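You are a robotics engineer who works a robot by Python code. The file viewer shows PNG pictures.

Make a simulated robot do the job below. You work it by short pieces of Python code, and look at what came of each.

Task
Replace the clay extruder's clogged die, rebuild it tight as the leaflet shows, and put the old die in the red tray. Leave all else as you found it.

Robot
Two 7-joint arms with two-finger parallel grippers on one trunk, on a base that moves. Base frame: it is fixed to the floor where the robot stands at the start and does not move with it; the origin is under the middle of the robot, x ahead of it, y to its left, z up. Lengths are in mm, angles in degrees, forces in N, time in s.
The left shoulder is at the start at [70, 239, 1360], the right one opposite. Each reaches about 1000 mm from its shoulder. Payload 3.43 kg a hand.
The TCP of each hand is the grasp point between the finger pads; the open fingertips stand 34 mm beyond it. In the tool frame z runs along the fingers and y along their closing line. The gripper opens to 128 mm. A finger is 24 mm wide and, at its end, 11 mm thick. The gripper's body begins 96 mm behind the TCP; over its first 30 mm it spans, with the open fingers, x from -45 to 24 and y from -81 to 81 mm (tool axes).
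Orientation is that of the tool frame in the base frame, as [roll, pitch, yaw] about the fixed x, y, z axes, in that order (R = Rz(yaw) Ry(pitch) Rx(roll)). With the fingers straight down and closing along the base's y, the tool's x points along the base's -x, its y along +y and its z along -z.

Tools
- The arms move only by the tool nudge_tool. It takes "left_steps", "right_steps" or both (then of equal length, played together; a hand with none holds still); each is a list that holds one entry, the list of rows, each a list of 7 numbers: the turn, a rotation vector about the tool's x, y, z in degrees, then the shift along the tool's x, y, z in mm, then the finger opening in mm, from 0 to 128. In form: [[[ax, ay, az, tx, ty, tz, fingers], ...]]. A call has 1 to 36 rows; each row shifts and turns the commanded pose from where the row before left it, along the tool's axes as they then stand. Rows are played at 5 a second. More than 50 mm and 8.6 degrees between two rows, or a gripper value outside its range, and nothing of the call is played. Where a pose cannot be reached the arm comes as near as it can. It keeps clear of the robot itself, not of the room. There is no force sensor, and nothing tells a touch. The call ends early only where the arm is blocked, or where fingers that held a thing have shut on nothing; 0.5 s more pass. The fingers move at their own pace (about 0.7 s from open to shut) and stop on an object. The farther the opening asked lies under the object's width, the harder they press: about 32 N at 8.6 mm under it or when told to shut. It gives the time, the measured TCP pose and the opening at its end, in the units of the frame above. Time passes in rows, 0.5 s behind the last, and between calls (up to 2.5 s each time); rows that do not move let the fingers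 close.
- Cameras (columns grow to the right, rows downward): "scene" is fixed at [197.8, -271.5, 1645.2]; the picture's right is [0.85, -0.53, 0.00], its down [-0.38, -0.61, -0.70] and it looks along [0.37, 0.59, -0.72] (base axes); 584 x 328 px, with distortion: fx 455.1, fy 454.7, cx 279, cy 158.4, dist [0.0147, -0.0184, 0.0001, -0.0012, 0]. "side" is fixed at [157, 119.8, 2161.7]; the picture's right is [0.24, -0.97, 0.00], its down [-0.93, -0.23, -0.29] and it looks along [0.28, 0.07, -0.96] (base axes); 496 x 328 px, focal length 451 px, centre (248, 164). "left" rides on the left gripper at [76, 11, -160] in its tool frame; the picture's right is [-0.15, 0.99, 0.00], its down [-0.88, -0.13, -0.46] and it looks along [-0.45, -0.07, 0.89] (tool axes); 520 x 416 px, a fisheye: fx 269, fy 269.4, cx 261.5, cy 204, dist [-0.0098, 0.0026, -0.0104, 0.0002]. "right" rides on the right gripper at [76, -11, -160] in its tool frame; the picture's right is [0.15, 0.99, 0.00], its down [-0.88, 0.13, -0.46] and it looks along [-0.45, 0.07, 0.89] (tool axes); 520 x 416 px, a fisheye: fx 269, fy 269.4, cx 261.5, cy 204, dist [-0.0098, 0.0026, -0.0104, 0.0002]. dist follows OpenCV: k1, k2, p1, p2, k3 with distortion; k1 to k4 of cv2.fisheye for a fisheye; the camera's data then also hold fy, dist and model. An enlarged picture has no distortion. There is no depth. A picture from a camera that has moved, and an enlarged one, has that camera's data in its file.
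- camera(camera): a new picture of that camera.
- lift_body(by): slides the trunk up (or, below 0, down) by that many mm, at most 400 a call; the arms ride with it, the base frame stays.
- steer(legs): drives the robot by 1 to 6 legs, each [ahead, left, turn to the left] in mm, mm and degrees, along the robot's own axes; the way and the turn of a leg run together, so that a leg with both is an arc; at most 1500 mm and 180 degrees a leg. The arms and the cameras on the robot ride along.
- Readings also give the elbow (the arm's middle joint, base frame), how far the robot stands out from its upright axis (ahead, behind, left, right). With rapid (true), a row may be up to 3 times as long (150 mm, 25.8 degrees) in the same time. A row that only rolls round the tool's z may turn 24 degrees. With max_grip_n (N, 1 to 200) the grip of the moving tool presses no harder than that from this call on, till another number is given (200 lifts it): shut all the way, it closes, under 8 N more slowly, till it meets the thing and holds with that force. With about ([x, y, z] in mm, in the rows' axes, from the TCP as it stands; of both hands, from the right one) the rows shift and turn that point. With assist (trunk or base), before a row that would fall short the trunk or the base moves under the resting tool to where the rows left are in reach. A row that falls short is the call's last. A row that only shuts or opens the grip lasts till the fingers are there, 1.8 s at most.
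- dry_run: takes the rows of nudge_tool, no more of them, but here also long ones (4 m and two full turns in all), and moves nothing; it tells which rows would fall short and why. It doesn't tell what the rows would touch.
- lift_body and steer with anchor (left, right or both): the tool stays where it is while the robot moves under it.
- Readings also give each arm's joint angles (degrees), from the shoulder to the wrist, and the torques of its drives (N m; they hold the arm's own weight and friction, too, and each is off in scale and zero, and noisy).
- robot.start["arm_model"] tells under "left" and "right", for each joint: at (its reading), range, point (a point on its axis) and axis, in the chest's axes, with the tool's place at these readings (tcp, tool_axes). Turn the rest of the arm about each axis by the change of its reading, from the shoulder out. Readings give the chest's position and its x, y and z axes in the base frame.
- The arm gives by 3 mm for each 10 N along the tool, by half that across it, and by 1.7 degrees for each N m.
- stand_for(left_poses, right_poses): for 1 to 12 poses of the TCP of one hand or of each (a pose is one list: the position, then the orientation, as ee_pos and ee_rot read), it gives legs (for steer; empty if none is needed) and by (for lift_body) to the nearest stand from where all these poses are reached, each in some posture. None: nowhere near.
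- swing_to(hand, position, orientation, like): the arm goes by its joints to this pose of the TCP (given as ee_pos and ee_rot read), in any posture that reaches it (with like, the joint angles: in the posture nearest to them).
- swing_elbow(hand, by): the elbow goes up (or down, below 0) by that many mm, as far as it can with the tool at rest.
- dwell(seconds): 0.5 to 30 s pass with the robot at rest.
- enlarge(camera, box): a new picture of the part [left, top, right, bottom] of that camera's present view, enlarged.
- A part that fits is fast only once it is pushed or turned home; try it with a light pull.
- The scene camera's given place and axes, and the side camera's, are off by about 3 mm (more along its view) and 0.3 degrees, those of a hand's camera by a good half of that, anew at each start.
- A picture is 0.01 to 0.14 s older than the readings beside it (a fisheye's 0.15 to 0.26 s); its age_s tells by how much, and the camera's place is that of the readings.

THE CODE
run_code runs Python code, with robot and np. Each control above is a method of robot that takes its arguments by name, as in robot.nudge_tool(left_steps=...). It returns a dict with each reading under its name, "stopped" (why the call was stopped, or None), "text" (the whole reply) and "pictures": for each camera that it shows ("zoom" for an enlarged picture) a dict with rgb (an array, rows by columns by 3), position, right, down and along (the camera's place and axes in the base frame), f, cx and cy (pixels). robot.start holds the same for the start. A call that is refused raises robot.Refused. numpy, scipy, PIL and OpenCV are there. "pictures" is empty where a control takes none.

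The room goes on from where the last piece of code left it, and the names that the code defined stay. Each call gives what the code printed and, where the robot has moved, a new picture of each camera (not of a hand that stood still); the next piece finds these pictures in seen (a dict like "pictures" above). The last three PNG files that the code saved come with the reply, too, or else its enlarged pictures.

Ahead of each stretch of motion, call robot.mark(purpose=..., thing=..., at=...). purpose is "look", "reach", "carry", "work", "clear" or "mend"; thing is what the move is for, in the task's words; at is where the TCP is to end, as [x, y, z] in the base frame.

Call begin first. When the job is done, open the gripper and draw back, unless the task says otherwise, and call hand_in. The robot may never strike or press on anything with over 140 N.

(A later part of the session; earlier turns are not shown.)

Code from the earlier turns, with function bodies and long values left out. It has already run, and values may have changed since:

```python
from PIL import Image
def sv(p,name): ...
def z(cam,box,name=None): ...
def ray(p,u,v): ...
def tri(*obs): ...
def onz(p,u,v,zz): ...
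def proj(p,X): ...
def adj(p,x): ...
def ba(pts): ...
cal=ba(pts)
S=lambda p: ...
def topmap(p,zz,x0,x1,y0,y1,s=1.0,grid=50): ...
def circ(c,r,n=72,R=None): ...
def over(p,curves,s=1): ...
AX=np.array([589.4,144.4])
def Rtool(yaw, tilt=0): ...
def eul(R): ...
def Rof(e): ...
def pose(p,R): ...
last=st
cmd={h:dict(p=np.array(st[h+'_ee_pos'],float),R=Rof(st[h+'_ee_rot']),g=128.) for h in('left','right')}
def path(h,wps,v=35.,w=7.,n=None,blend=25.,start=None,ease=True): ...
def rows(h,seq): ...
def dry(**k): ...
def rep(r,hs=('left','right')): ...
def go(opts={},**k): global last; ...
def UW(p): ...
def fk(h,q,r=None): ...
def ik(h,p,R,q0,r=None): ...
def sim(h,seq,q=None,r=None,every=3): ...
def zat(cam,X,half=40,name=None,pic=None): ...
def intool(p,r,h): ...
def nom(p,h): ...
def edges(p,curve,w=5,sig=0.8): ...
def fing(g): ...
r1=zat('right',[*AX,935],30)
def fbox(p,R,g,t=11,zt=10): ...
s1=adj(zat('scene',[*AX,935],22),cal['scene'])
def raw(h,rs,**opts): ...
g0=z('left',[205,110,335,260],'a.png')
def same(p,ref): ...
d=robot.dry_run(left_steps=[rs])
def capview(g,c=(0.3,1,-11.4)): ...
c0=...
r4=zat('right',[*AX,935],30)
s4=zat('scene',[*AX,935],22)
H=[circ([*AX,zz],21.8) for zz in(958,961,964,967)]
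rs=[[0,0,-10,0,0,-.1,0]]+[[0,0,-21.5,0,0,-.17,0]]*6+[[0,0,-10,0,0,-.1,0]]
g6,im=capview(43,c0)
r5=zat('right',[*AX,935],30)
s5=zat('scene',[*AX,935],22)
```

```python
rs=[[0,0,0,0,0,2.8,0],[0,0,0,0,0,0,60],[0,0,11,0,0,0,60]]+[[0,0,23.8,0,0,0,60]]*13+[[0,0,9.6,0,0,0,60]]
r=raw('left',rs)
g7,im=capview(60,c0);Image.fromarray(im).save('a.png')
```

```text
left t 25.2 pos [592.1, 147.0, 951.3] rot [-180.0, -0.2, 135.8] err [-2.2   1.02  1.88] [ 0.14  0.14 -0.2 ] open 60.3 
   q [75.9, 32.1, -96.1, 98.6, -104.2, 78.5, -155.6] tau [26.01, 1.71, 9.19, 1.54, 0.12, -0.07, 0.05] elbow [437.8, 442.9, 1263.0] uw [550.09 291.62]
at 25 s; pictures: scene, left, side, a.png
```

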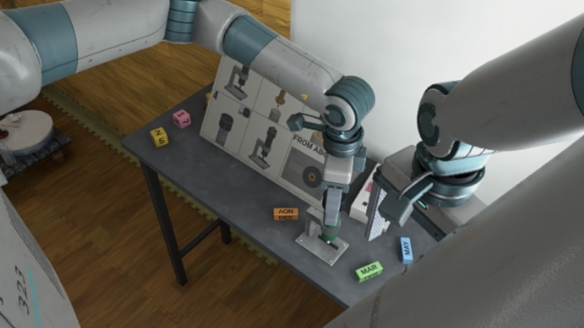

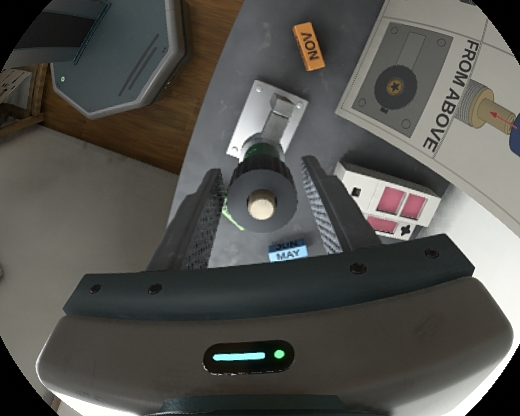

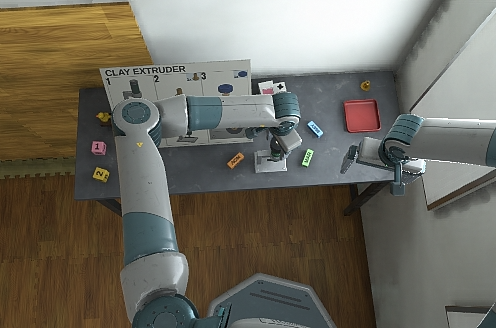

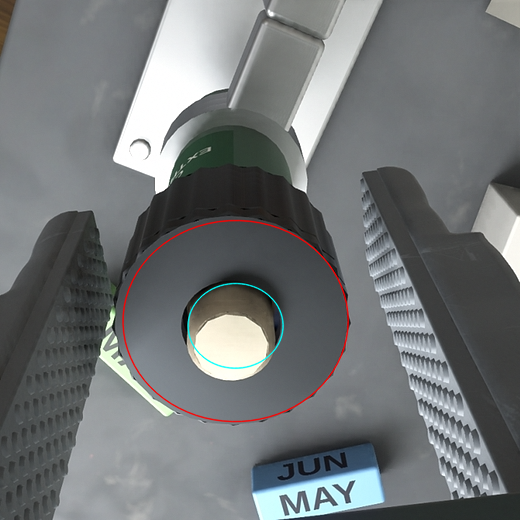

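```python
rs=[[0,0,0,0.7,-0.7,0,54],[0,0,0,0,0,0,0],[0,0,-10,0,0,-.1,0]]+[[0,0,-22,0,0,-.15,0]]*3+[[0,0,-22,0,0,-1.1,0]]*2+[[0,0,-10,0,0,-1,0]]
r=raw('left',rs)
g8,im=capview(43,c0);Image.fromarray(im).save('a.png')
r6=zat('right',[*AX,935],30);s6=zat('scene',[*AX,935],22)
Image.fromarray(over(same(r6,r1),H,2)).save('b.png');Image.fromarray(over(same(s6,s1),H,2)).save('c.png')
```

```text
left t 28.0 pos [590.7, 145.2, 951.6] rot [-179.9, -0.1, -93.9] err [-2.61 -0.77 -1.57] [-0.11 -0.09  0.1 ] open 43.1 
   q [68.0, 32.3, -84.4, 99.2, -109.6, 86.4, -27.3] tau [27.14, 4.24, 10.37, 2.62, 0.26, 1.33, 0.17] elbow [422.9, 443.3, 1220.4] uw [535.99 296.46]
at 28 s; pictures: scene, left, side, a.png, b.png, c.png
```

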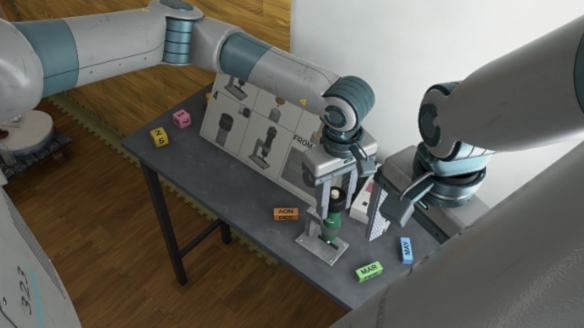

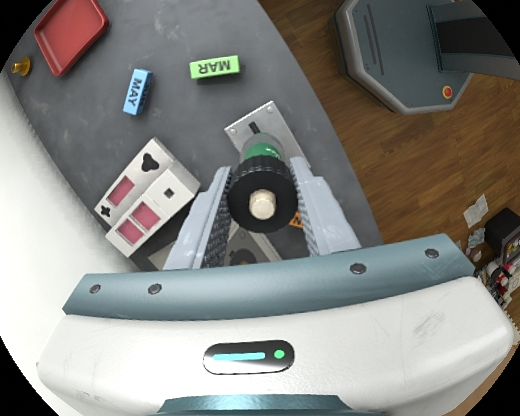

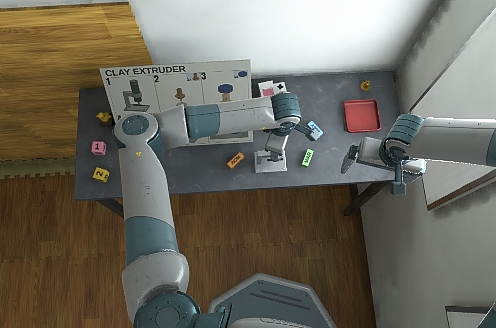

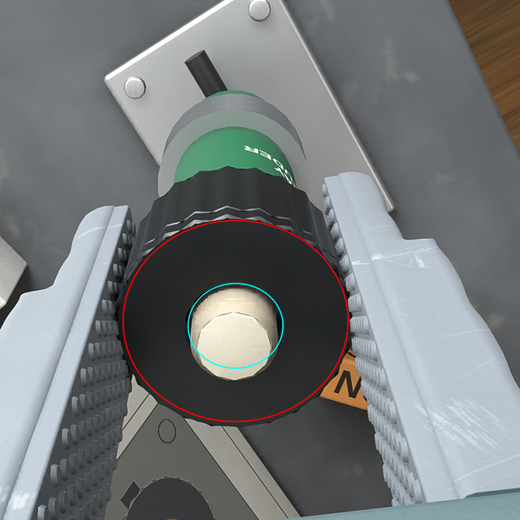

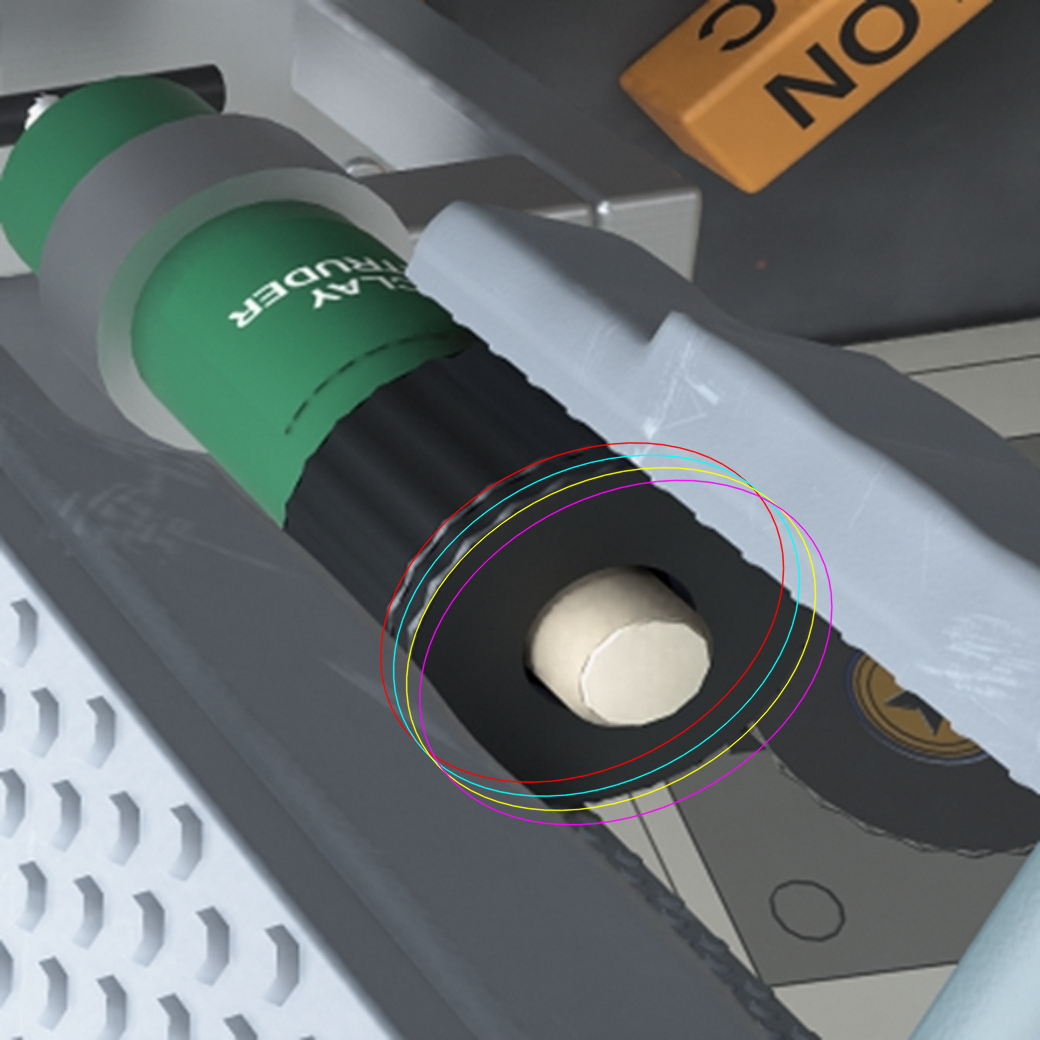

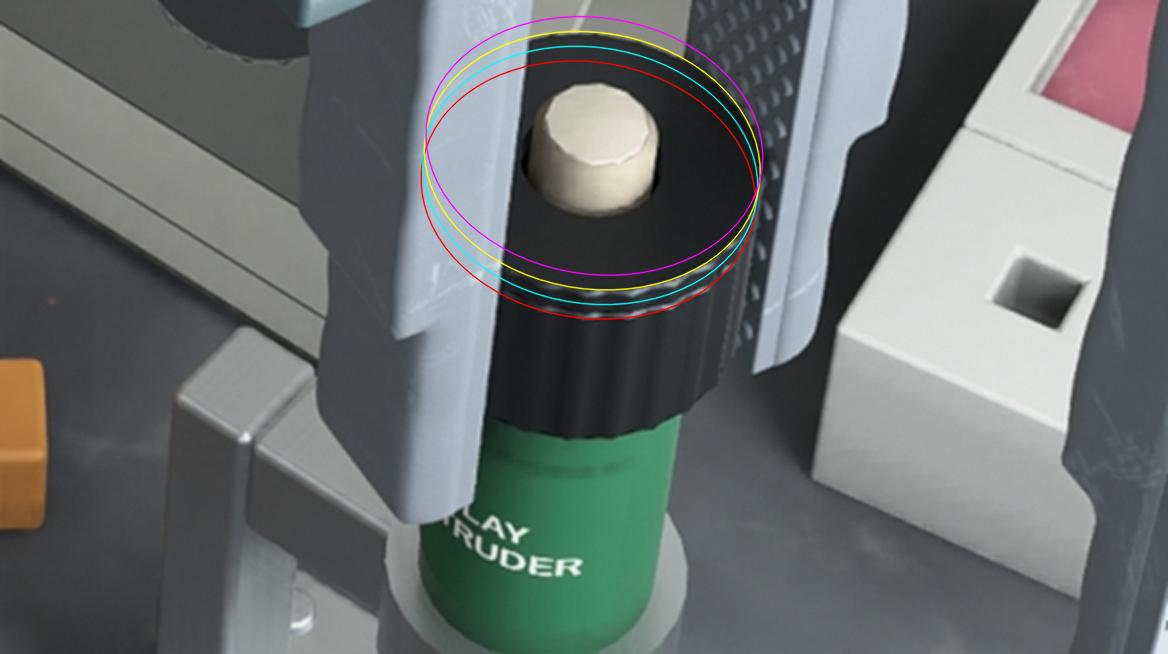

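```python
rs=[[0,0,-11,0,0,-.1,0]]+[[0,0,-22.2,0,0,-.17,0]]*8+[[0,0,-11,0,0,-.1,0]]
r=raw('left',rs)
def chk():
    g,im=capview(43,c0)
    s=zat('scene',[*AX,935],22)
    Image.fromarray(np.hstack([np.pad(im,((0,134),(0,0),(0,0))),over(same(s,s1),H,2)[:,300:900]])).save('a.png')
    return g,s
g9,s7=chk()
```

```text
left t 30.8 pos [591.8, 145.2, 953.4] rot [-179.9, -0.1, 105.9] err [-1.51 -0.77 -1.33] [0.07 0.12 0.3 ] open 43.1 
   q [49.6, 26.3, -56.1, 98.9, -124.6, 105.8, 162.6] tau [25.51, 2.41, 9.2, 6.0, 0.31, 0.66, 0.15] elbow [383.1, 404.6, 1119.1] uw [486.45 271.44]
at 31 s; pictures: scene, left, side, a.png
```

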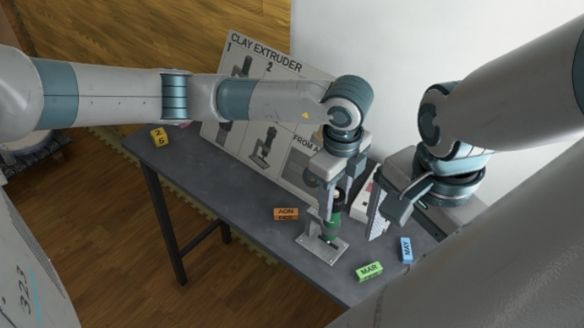

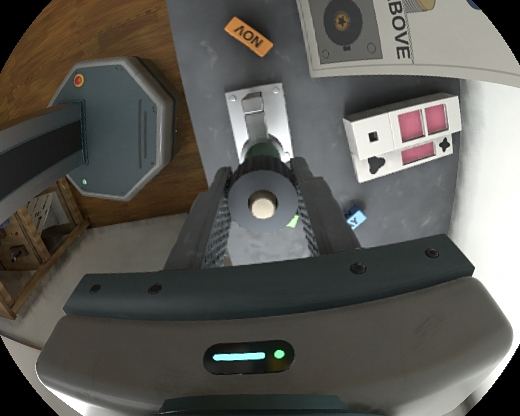

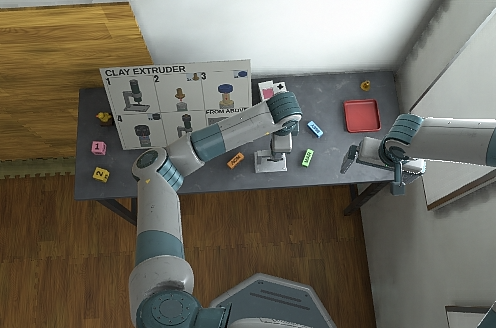

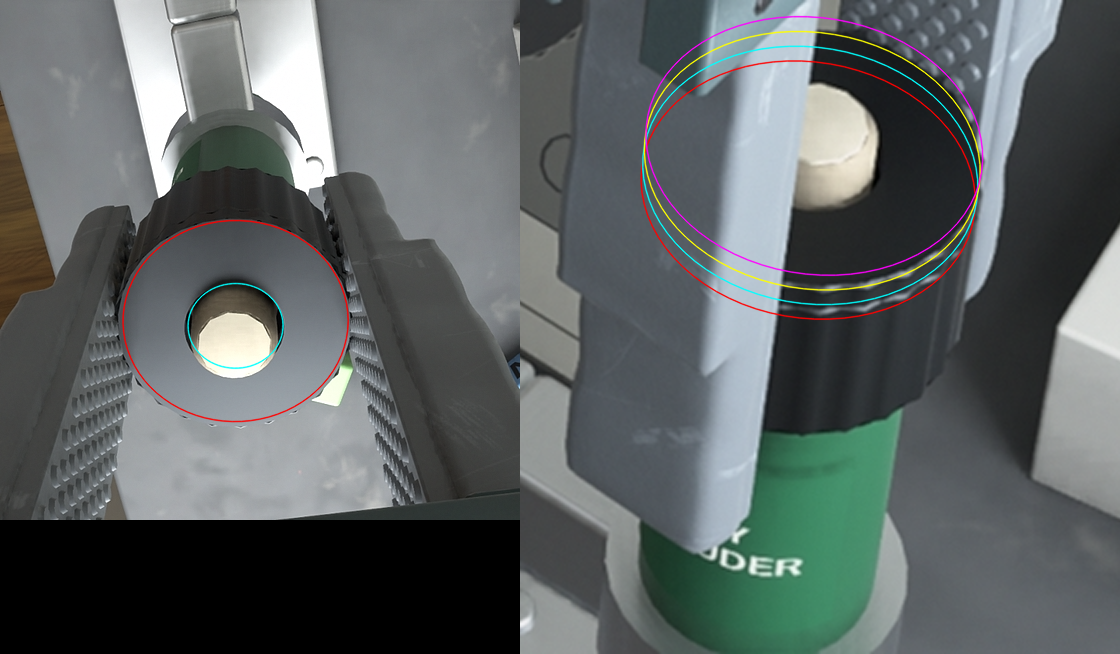

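```python
rs=[[0,0,0,0,0,3.5,0],[0,0,0,0,0,0,60],[0,0,11,0,0,0,60]]+[[0,0,23.8,0,0,0,60]]*13+[[0,0,11.6,0,0,0,60]]
r=raw('left',rs)
g10,im=capview(60,c0);Image.fromarray(im).save('a.png')
```

```text
left t 34.8 pos [591.4, 145.6, 953.5] rot [-179.8, 0.1, 133.6] err [-1.91 -0.37  2.27] [-0.21  0.08 -0.  ] open 60.0 
   q [76.2, 32.3, -96.4, 99.0, -104.0, 78.2, -157.6] tau [25.5, 1.63, 9.19, 1.37, 0.12, -0.12, 0.05] elbow [438.1, 443.4, 1265.4] uw [550.52 292.01]
at 35 s; pictures: scene, left, side, a.png
```

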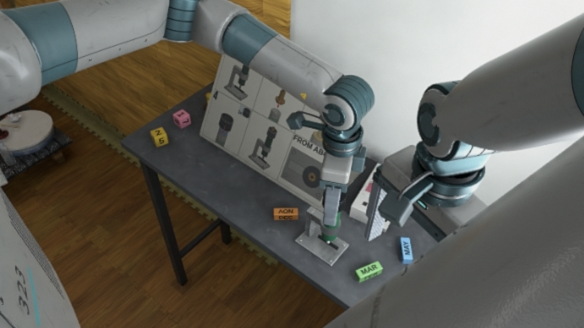

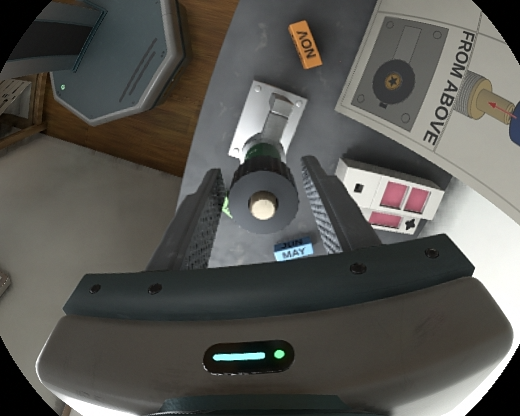

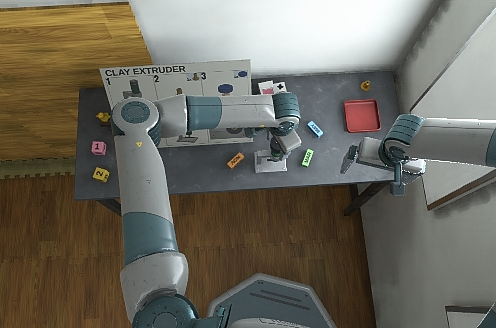

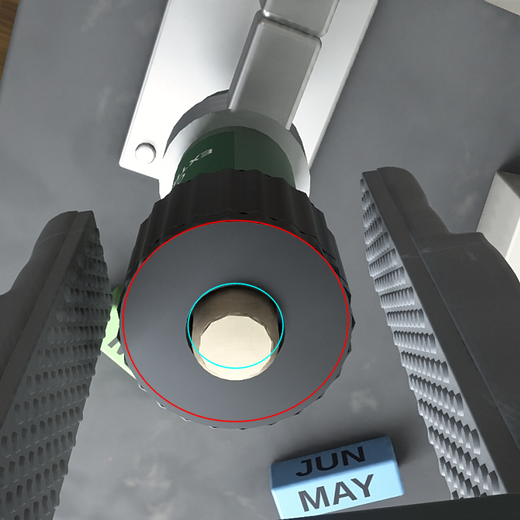

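```python
rs=[[0,0,0,0,0,0,0],[0,0,-10,0,0,-.1,0]]+[[0,0,-22,0,0,-.15,0]]*3+[[0,0,-22,0,0,-1.2,0]]*2+[[0,0,-10,0,0,-1.1,0]]
r=raw('left',rs)
g11,s8=chk()
```

```text
left t 37.2 pos [591.3, 144.3, 954.1] rot [179.9, 0.0, -96.1] err [-2.01 -1.67 -1.18] [0.01 0.1  0.3 ] open 42.8 
   q [68.6, 32.1, -85.0, 99.1, -109.2, 86.3, -29.4] tau [27.86, 3.91, 10.91, 2.7, 0.17, 1.24, 0.19] elbow [425.5, 438.6, 1224.1] uw [537.07 291.2 ]
at 37 s; pictures: scene, left, side, a.png
```

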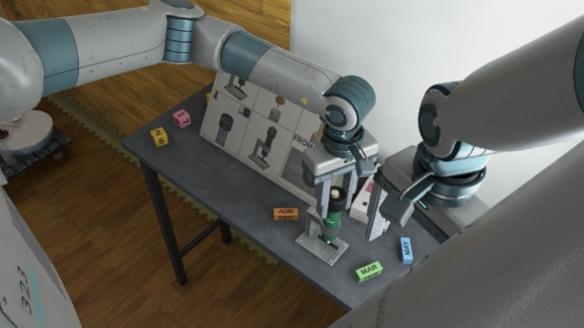

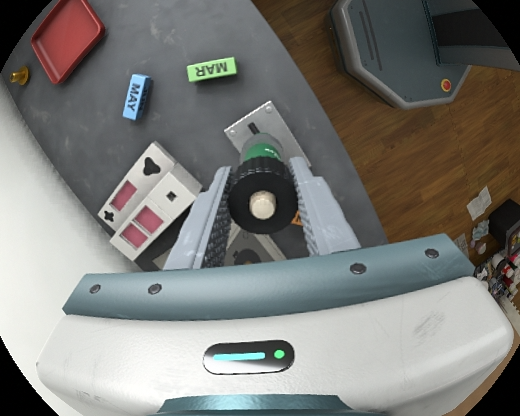

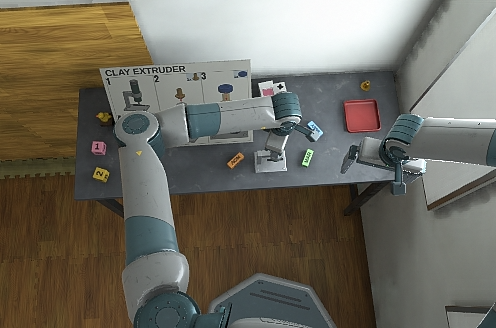

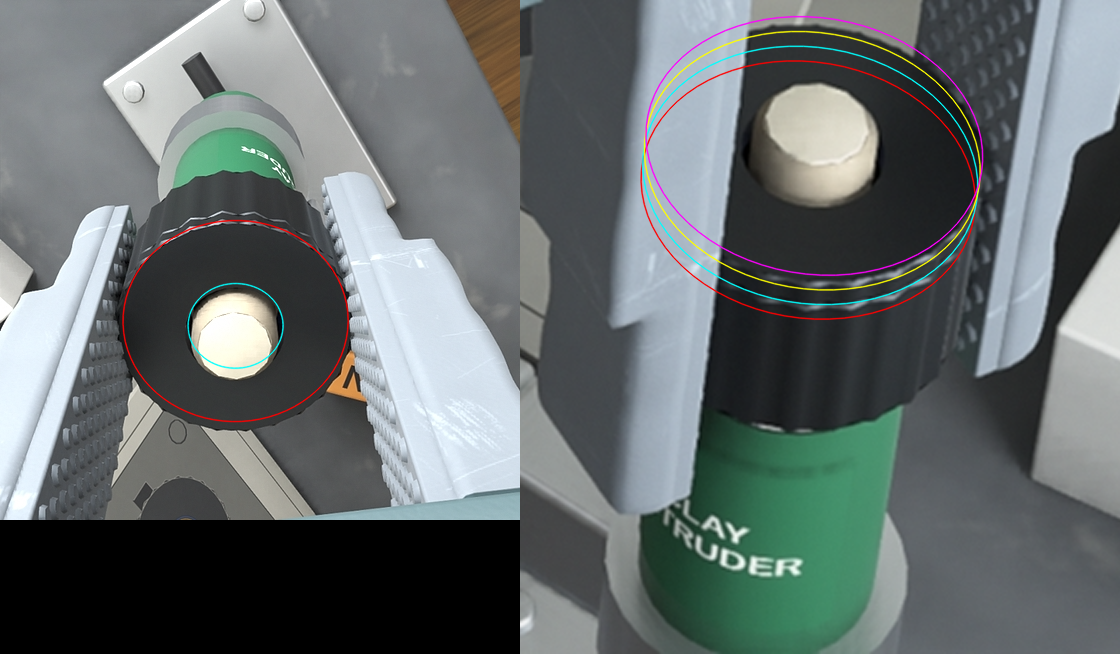

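```python
rs=[[0,0,-12,0,0,-.1,0]]+[[0,0,-22.3,0,0,-.14,0]]*8+[[0,0,-12,0,0,-.1,0]]
r=raw('left',rs)
g12,s9=chk()
```

```text
left t 39.7 pos [591.6, 146.3, 955.0] rot [180.0, 0.0, 105.9] err [-1.71  0.33 -1.6 ] [ 0.  -0.  -0.1] open 42.8 
   q [50.8, 27.1, -57.9, 99.3, -123.4, 104.7, 163.6] tau [26.52, 1.46, 9.99, 6.34, 0.38, 0.2, 0.18] elbow [386.9, 412.8, 1122.9] uw [492.53 278.13]
at 40 s; pictures: scene, left, side, a.png
```

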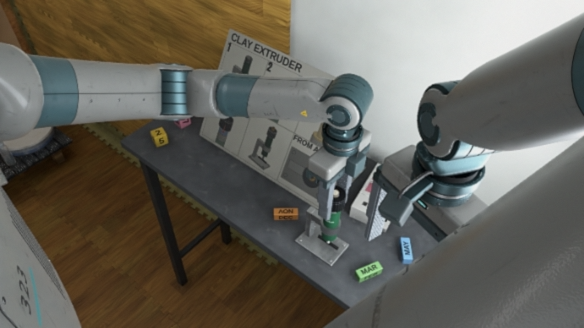

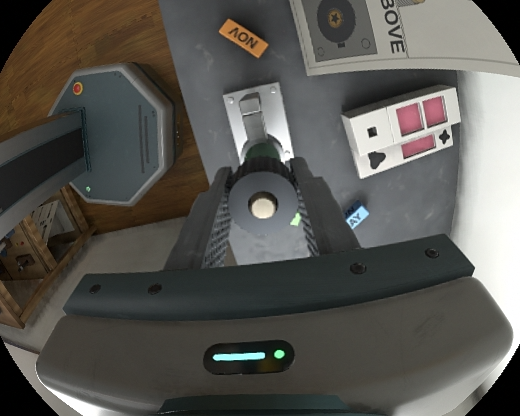

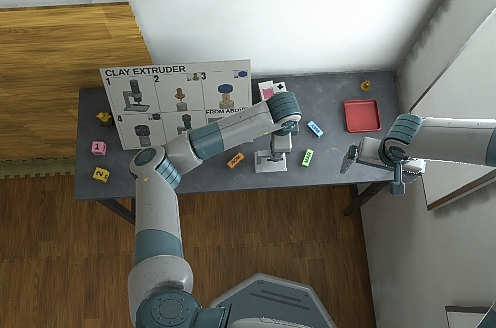

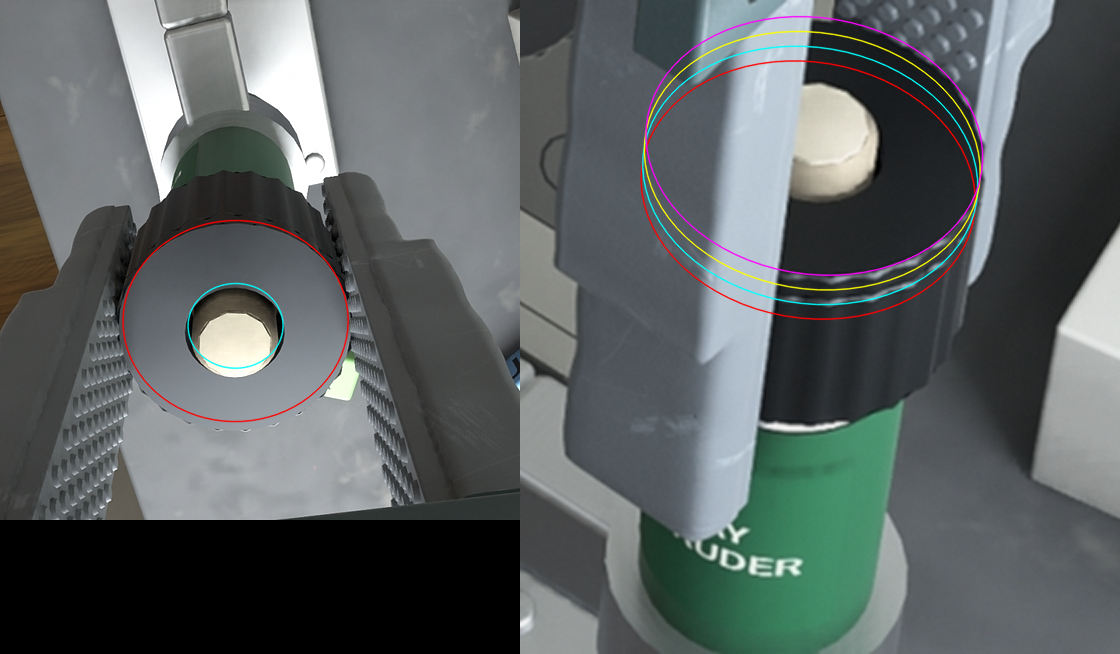

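```python
rs=[[0,0,0,0,0,3.6,0],[0,0,0,0,0,0,60],[0,0,11,0,0,0,60]]+[[0,0,23.8,0,0,0,60]]*13+[[0,0,12,0,0,0,60]]
r=raw('left',rs)
g13,im=capview(60,c0);Image.fromarray(im).save('a.png')
```

```text
left t 43.8 pos [590.2, 145.8, 952.9] rot [180.0, 0.0, 133.5] err [-3.11 -0.17 -0.1 ] [ 0.  -0.  -0.1] open 60.4 
   q [76.6, 32.2, -96.7, 99.1, -103.9, 78.2, -157.4] tau [26.12, 0.78, 9.14, 1.46, 0.1, 0.07, 0.08] elbow [440.4, 438.8, 1268.7] uw [551.34 286.94]
at 44 s; pictures: scene, left, side, a.png
```

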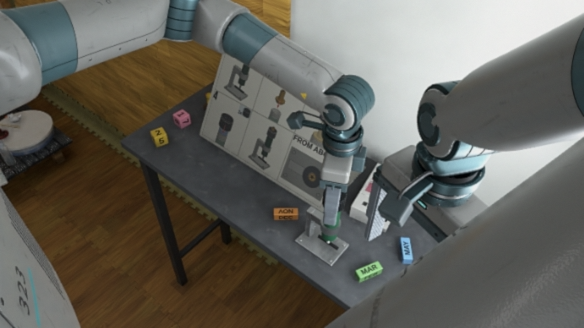

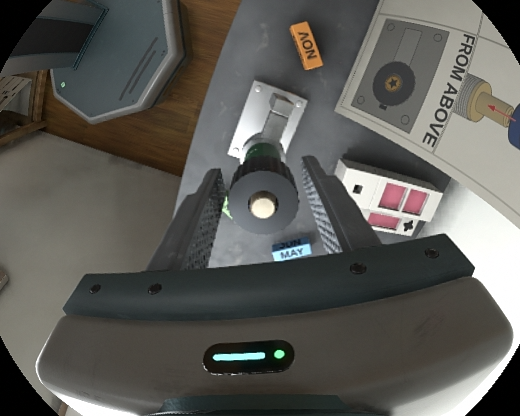

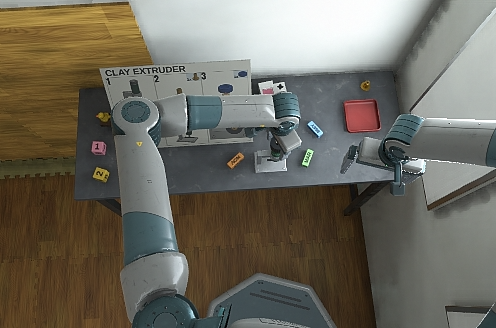

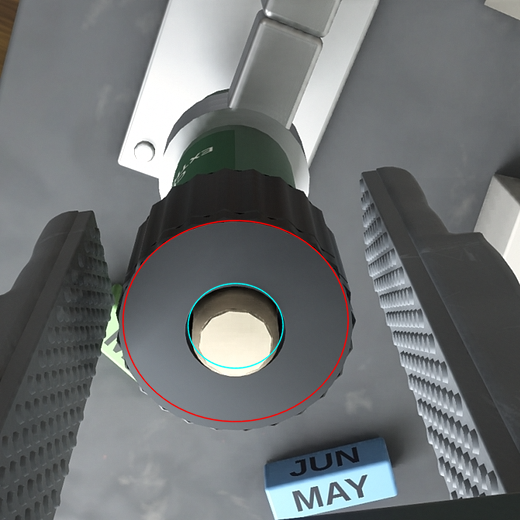

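```python
pgrip=cmd['left']['p'].copy()
rs=[[0,0,0,0,0,0,0],[0,0,-10,0,0,-.1,0]]+[[0,0,-22,0,0,-.15,0]]*4+[[0,0,-22,0,0,-1.3,0]]*2+[[0,0,-10,0,0,-1.2,0]]
r=raw('left',rs)
g14,s10=chk()
```

```text
left t 46.4 pos [590.8, 145.5, 956.0] rot [179.8, -0.1, -74.3] err [-2.51 -0.47 -1.5 ] [-0.15  0.17  0.1 ] open 42.4 
   q [67.3, 32.2, -82.5, 99.3, -109.7, 88.1, -8.2] tau [24.7, 2.71, 9.38, 2.86, 0.12, 0.08, 0.15] elbow [422.7, 443.6, 1216.4] uw [535.89 296.81]
at 46 s; pictures: scene, left, side, a.png
```

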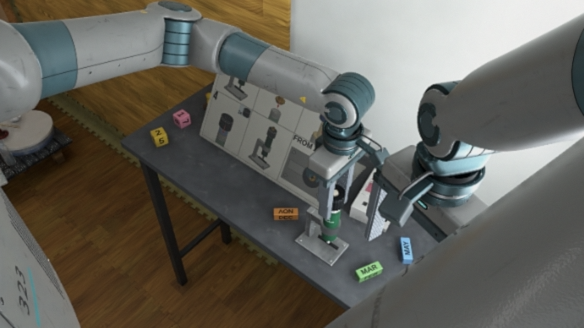

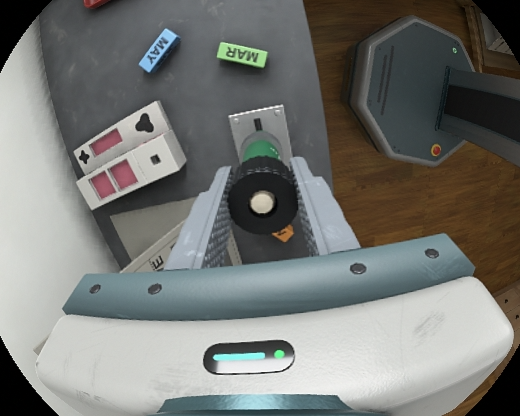

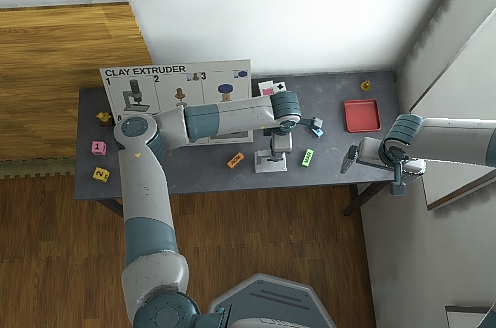

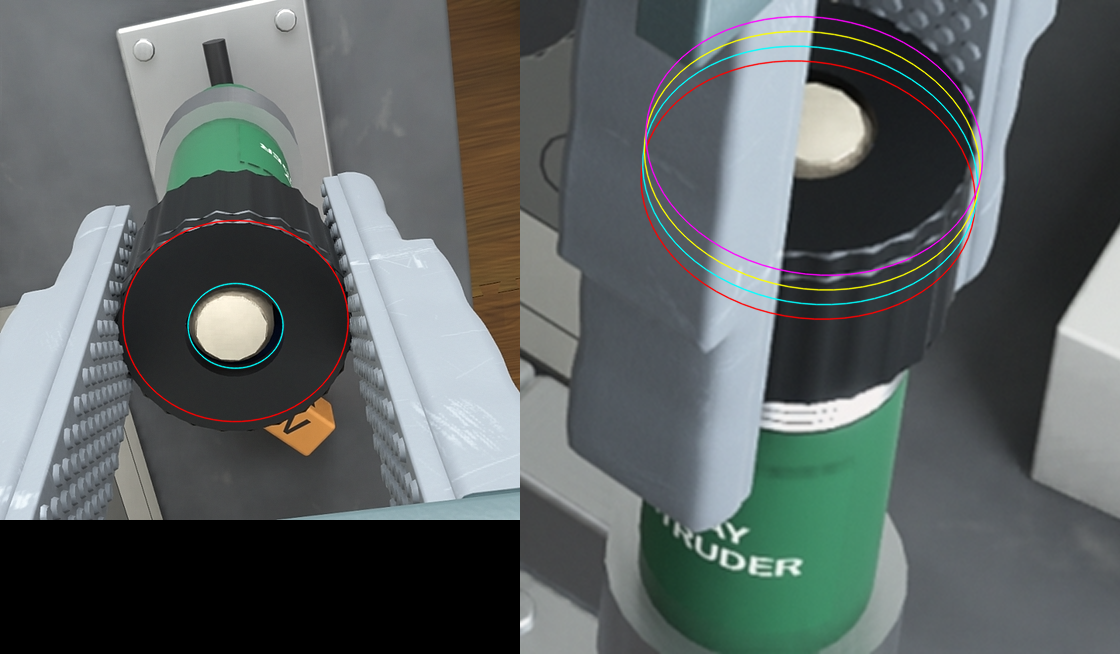

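```python
pfree=cmd['left']['p'].copy();Rfree=cmd['left']['R'].copy();print(pgrip,pfree,eul(Rfree))
robot.mark(purpose='carry',thing='extruder cap (lift off and hold aside)',at=[533,321,1012])
up=pfree+[0.6,0,0]
sa=path('left',[(up+[0,0,42],None,0)],v=12,n=4,ease=False)
sb=path('left',[(up+[0,0,72],Rtool(112),0),([535,321,1012],Rtool(197),0)],start=dict(p=sa[-1][0],R=Rfree,g=0),blend=18,v=25,w=7.5)
r=go(left=sa+sb)
l3=zat('left',[*AX,950],35,'a.png');s11=adj(zat('scene',[*AX,945],18,'b.png'),cal['scene']);r7=zat('right',[*AX,945],26,'c.png')
```

```text
[593.31 145.97 953.  ] [593.31 145.97 957.5 ] [180.    0.  -74.4]
left t 50.6 pos [533.4, 321.3, 1011.4] rot [-179.9, -0.1, 16.9] err [-1.6  0.3 -0.6] [ 0.12 -0.07 -0.1 ] open 42.4 
   q [62.2, 56.0, -70.7, 114.1, -105.9, 92.3, 72.0] tau [19.43, 6.17, 9.15, 2.09, -0.03, 0.03, 0.11] elbow [308.2, 578.0, 1243.6] uw [466.84 459.26]
at 51 s; pictures: scene, left, side, a.png, b.png, c.png
```

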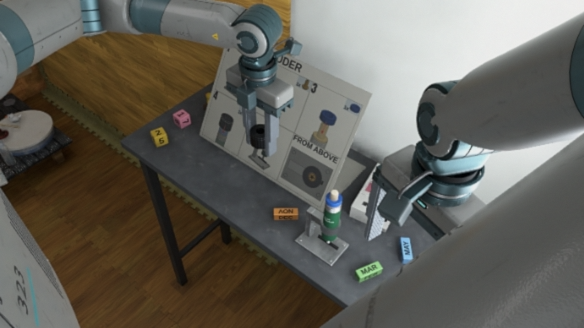

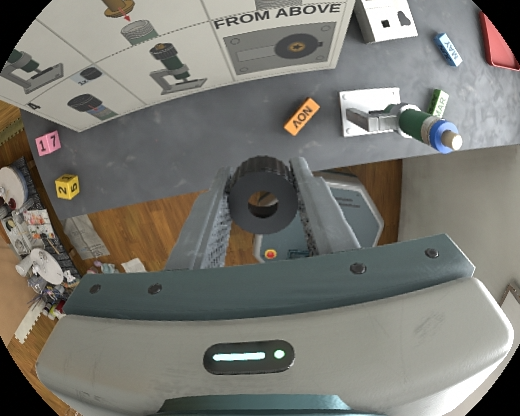

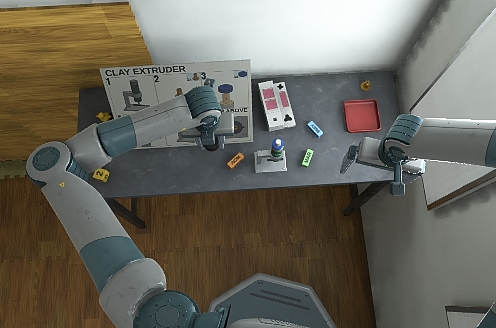

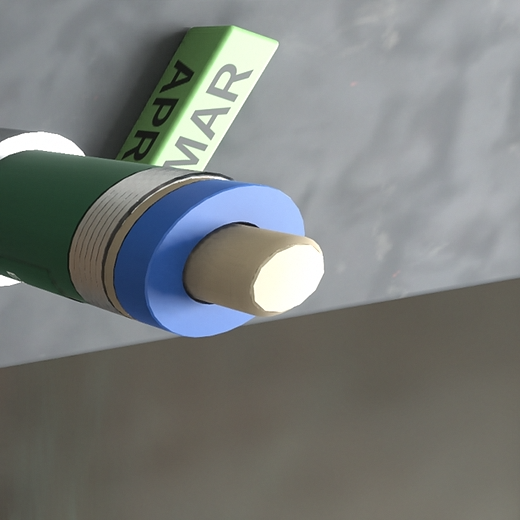

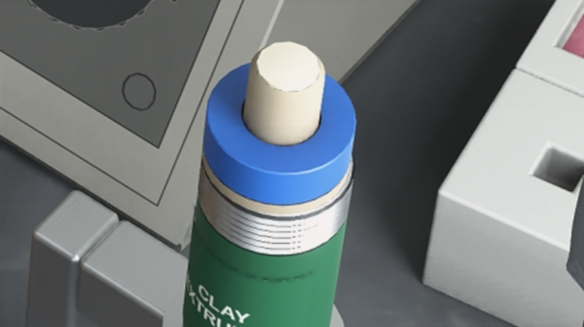

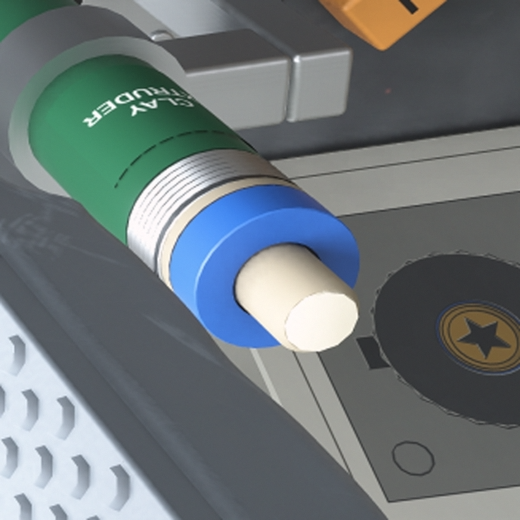

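```python
def stack(ax=AX):return [circ([*ax,953],16),circ([*ax,943],16),circ([*ax,940],17),circ([*ax,953],8.8),circ([*ax,931],17)]
Image.fromarray(over(s11,stack(),3)[:, 450:1300]).save('a.png')
Image.fromarray(over(l3,stack(),2)[200:800,:800]).save('b.png')
Image.fromarray(over(r7,stack(),2)[150:800,100:900]).save('c.png')
```

```text
at 51 s; pictures: a.png, b.png, c.png
```

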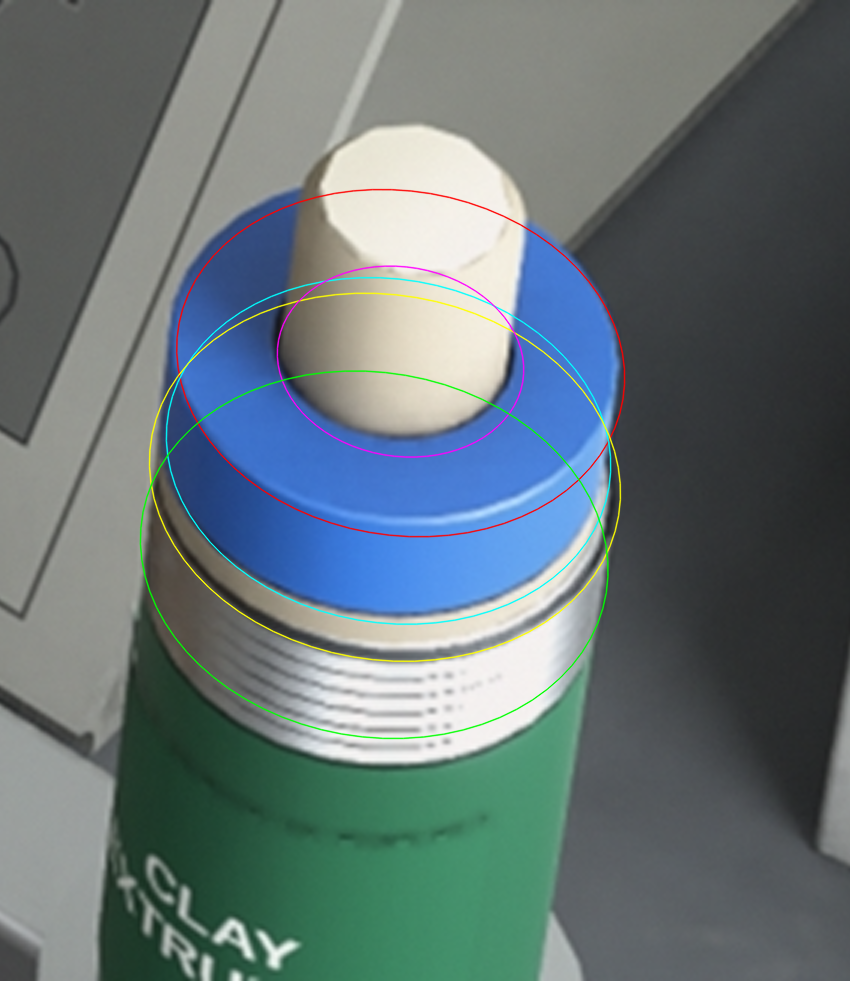

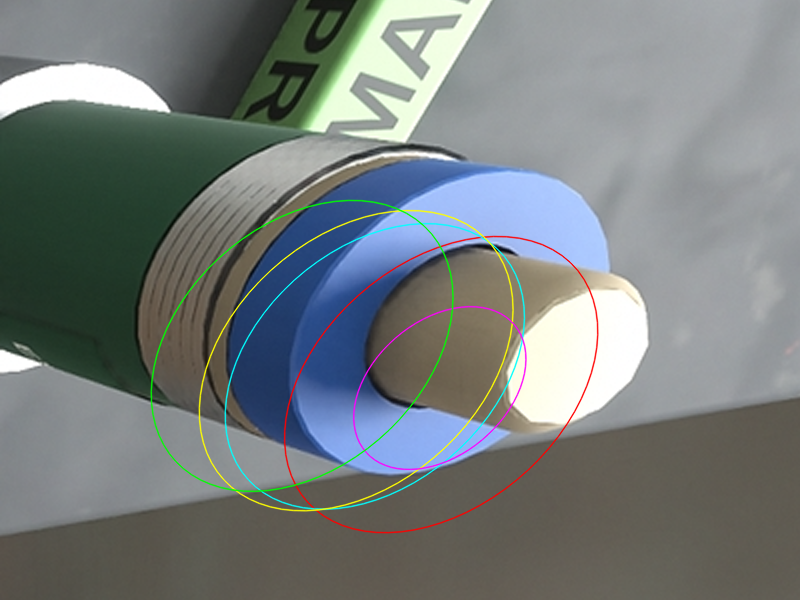

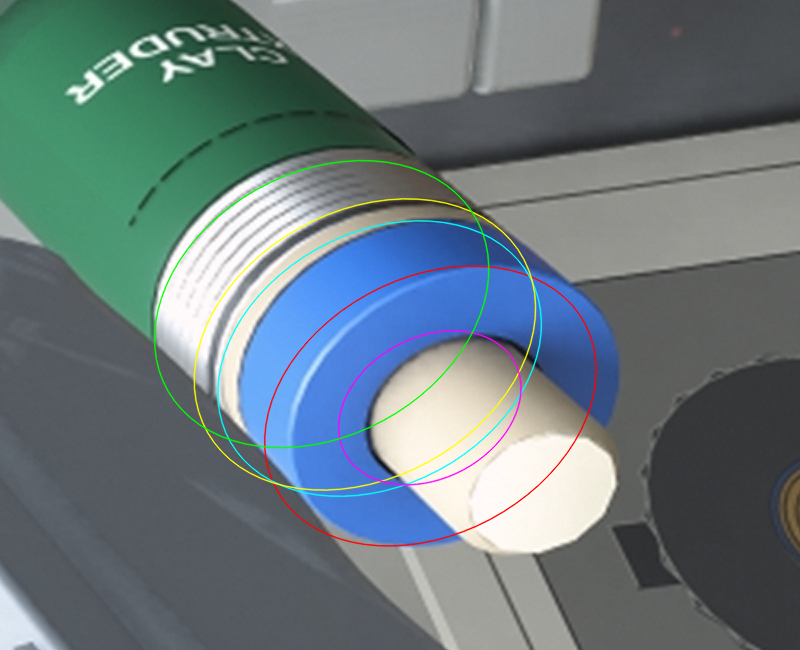

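```python
robot.mark(purpose='reach',thing='blue spacer ring',at=[589.4,144.4,980.5])
s=path('right',[([575,100,1050],Rtool(15),56),([*AX,1015],Rtool(17),48)],blend=40)
d=dry(right=s)
if 'every row' in d['text']:
    r=go(right=s)
    BOX=[200,110,320,230]
    h1=z('right',BOX,'a.png');rd1=last;c1=dict(cmd['right'])
    n=nom(h1,'right')
    def T(P,c=None):
        c=c or cmd['right'];return (np.array(P)-c['p'])@c['R']
    stk=[circ([*AX,954.3],16),circ([*AX,944.2],16),circ([*AX,941],17),circ([*AX,954.3],8.5),circ([*AX,928],17)]
    Image.fromarray(over(n,[T(c) for c in stk]+fing(48),2)).save('a.png')
    l4=zat('left',[*AX,965],45,'b.png')
```

```text
every row is in reach
right t 53.4 pos [588.7, 143.7, 1015.9] rot [179.9, -0.1, -163.1] err [-0.7 -0.7  0.9] [ 0.07  0.12 -0.1 ] open 49.2 
   q [99.6, -9.7, -123.0, 75.1, 110.5, -59.9, 59.6] tau [26.62, 3.71, 8.17, -4.45, -0.08, 0.22, 0.11] elbow [483.7, -139.7, 1413.1] uw [ 419.68 -277.9 ]
at 53 s; pictures: scene, right, side, a.png, b.png
```

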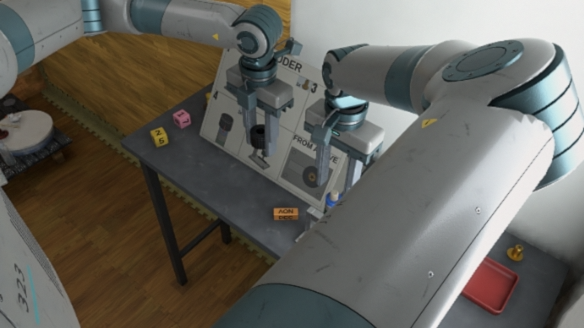

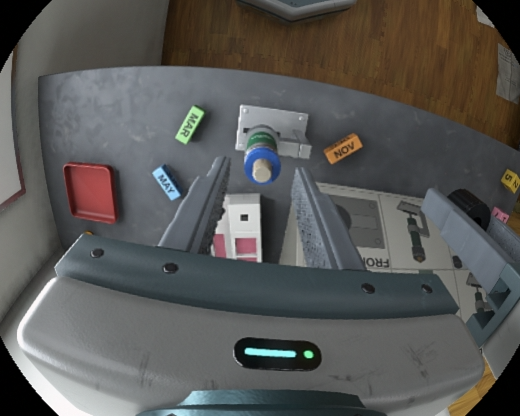

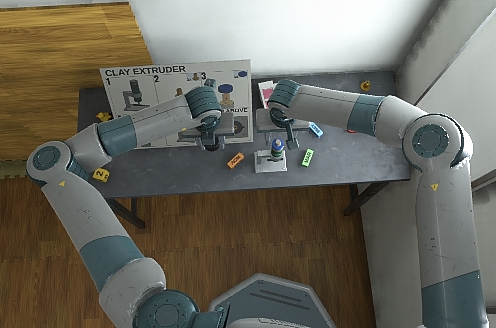

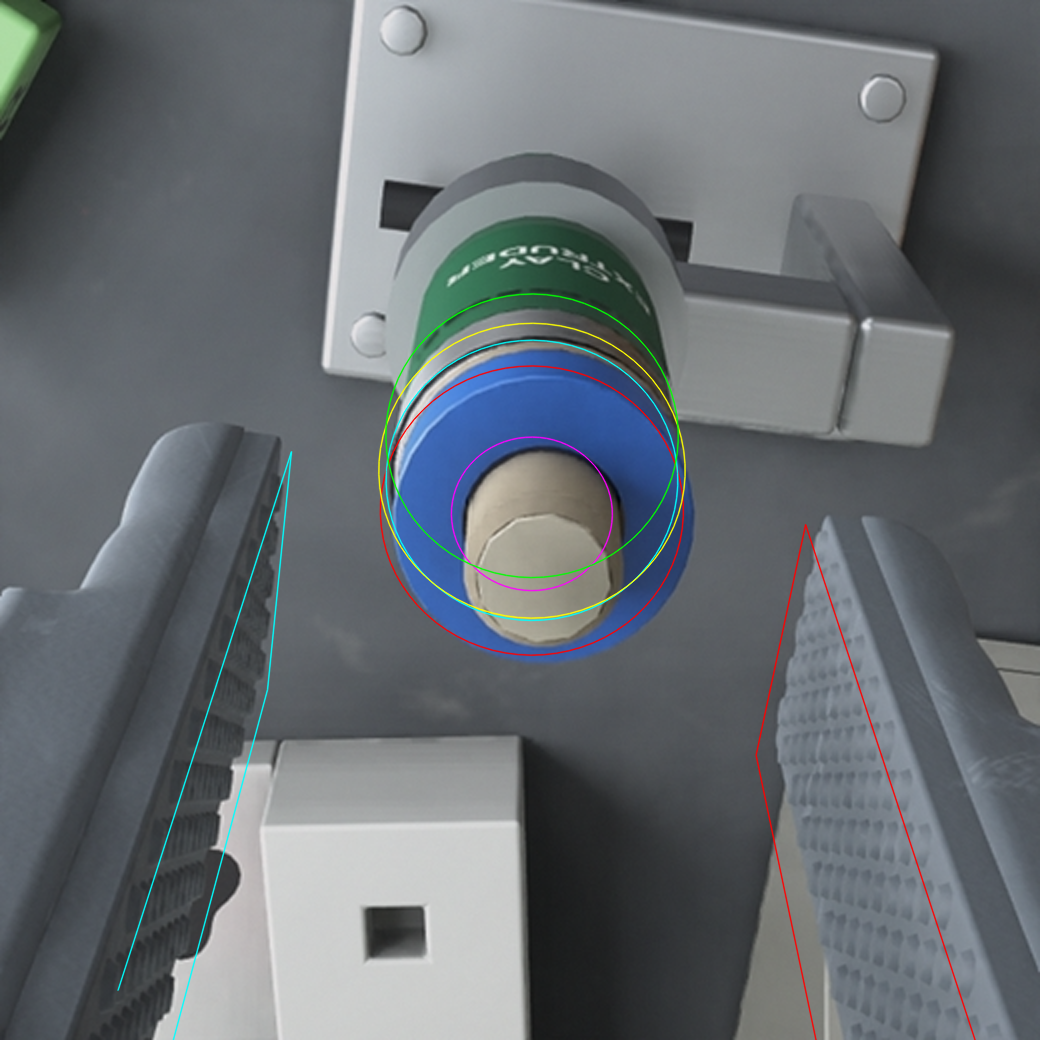

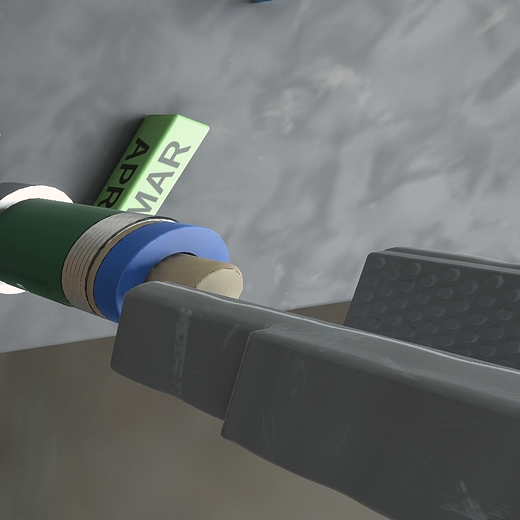

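```python
def align(p,X,uv):
    q=dict(p);d=np.array(uv)-proj(p,X)[0];o,a=ray(p,*uv);b=np.array(X,float)-o;b/=np.linalg.norm(b)
    return adj(p,np.r_[0,0,0,np.degrees(np.cross(a,b))])
l3c=align(l3,[*AX,954.3],(224,262.5))
l4c=same(l4,l3c)
fb=fbox([*AX,1015],cmd['right']['R'],49.2)
Image.fromarray(over(l4c,stk[:3]+fb,2)[300:1000]).save('a.png')
s12=adj(zat('scene',[*AX,975],25),cal['scene'])
Image.fromarray(over(s12,stk[:3]+fb,2)).save('b.png')
sd=adj(zat('scene',[918,-92,795],16,'c.png'),cal['scene'])
```

```text
at 53 s; pictures: a.png, b.png, c.png
```

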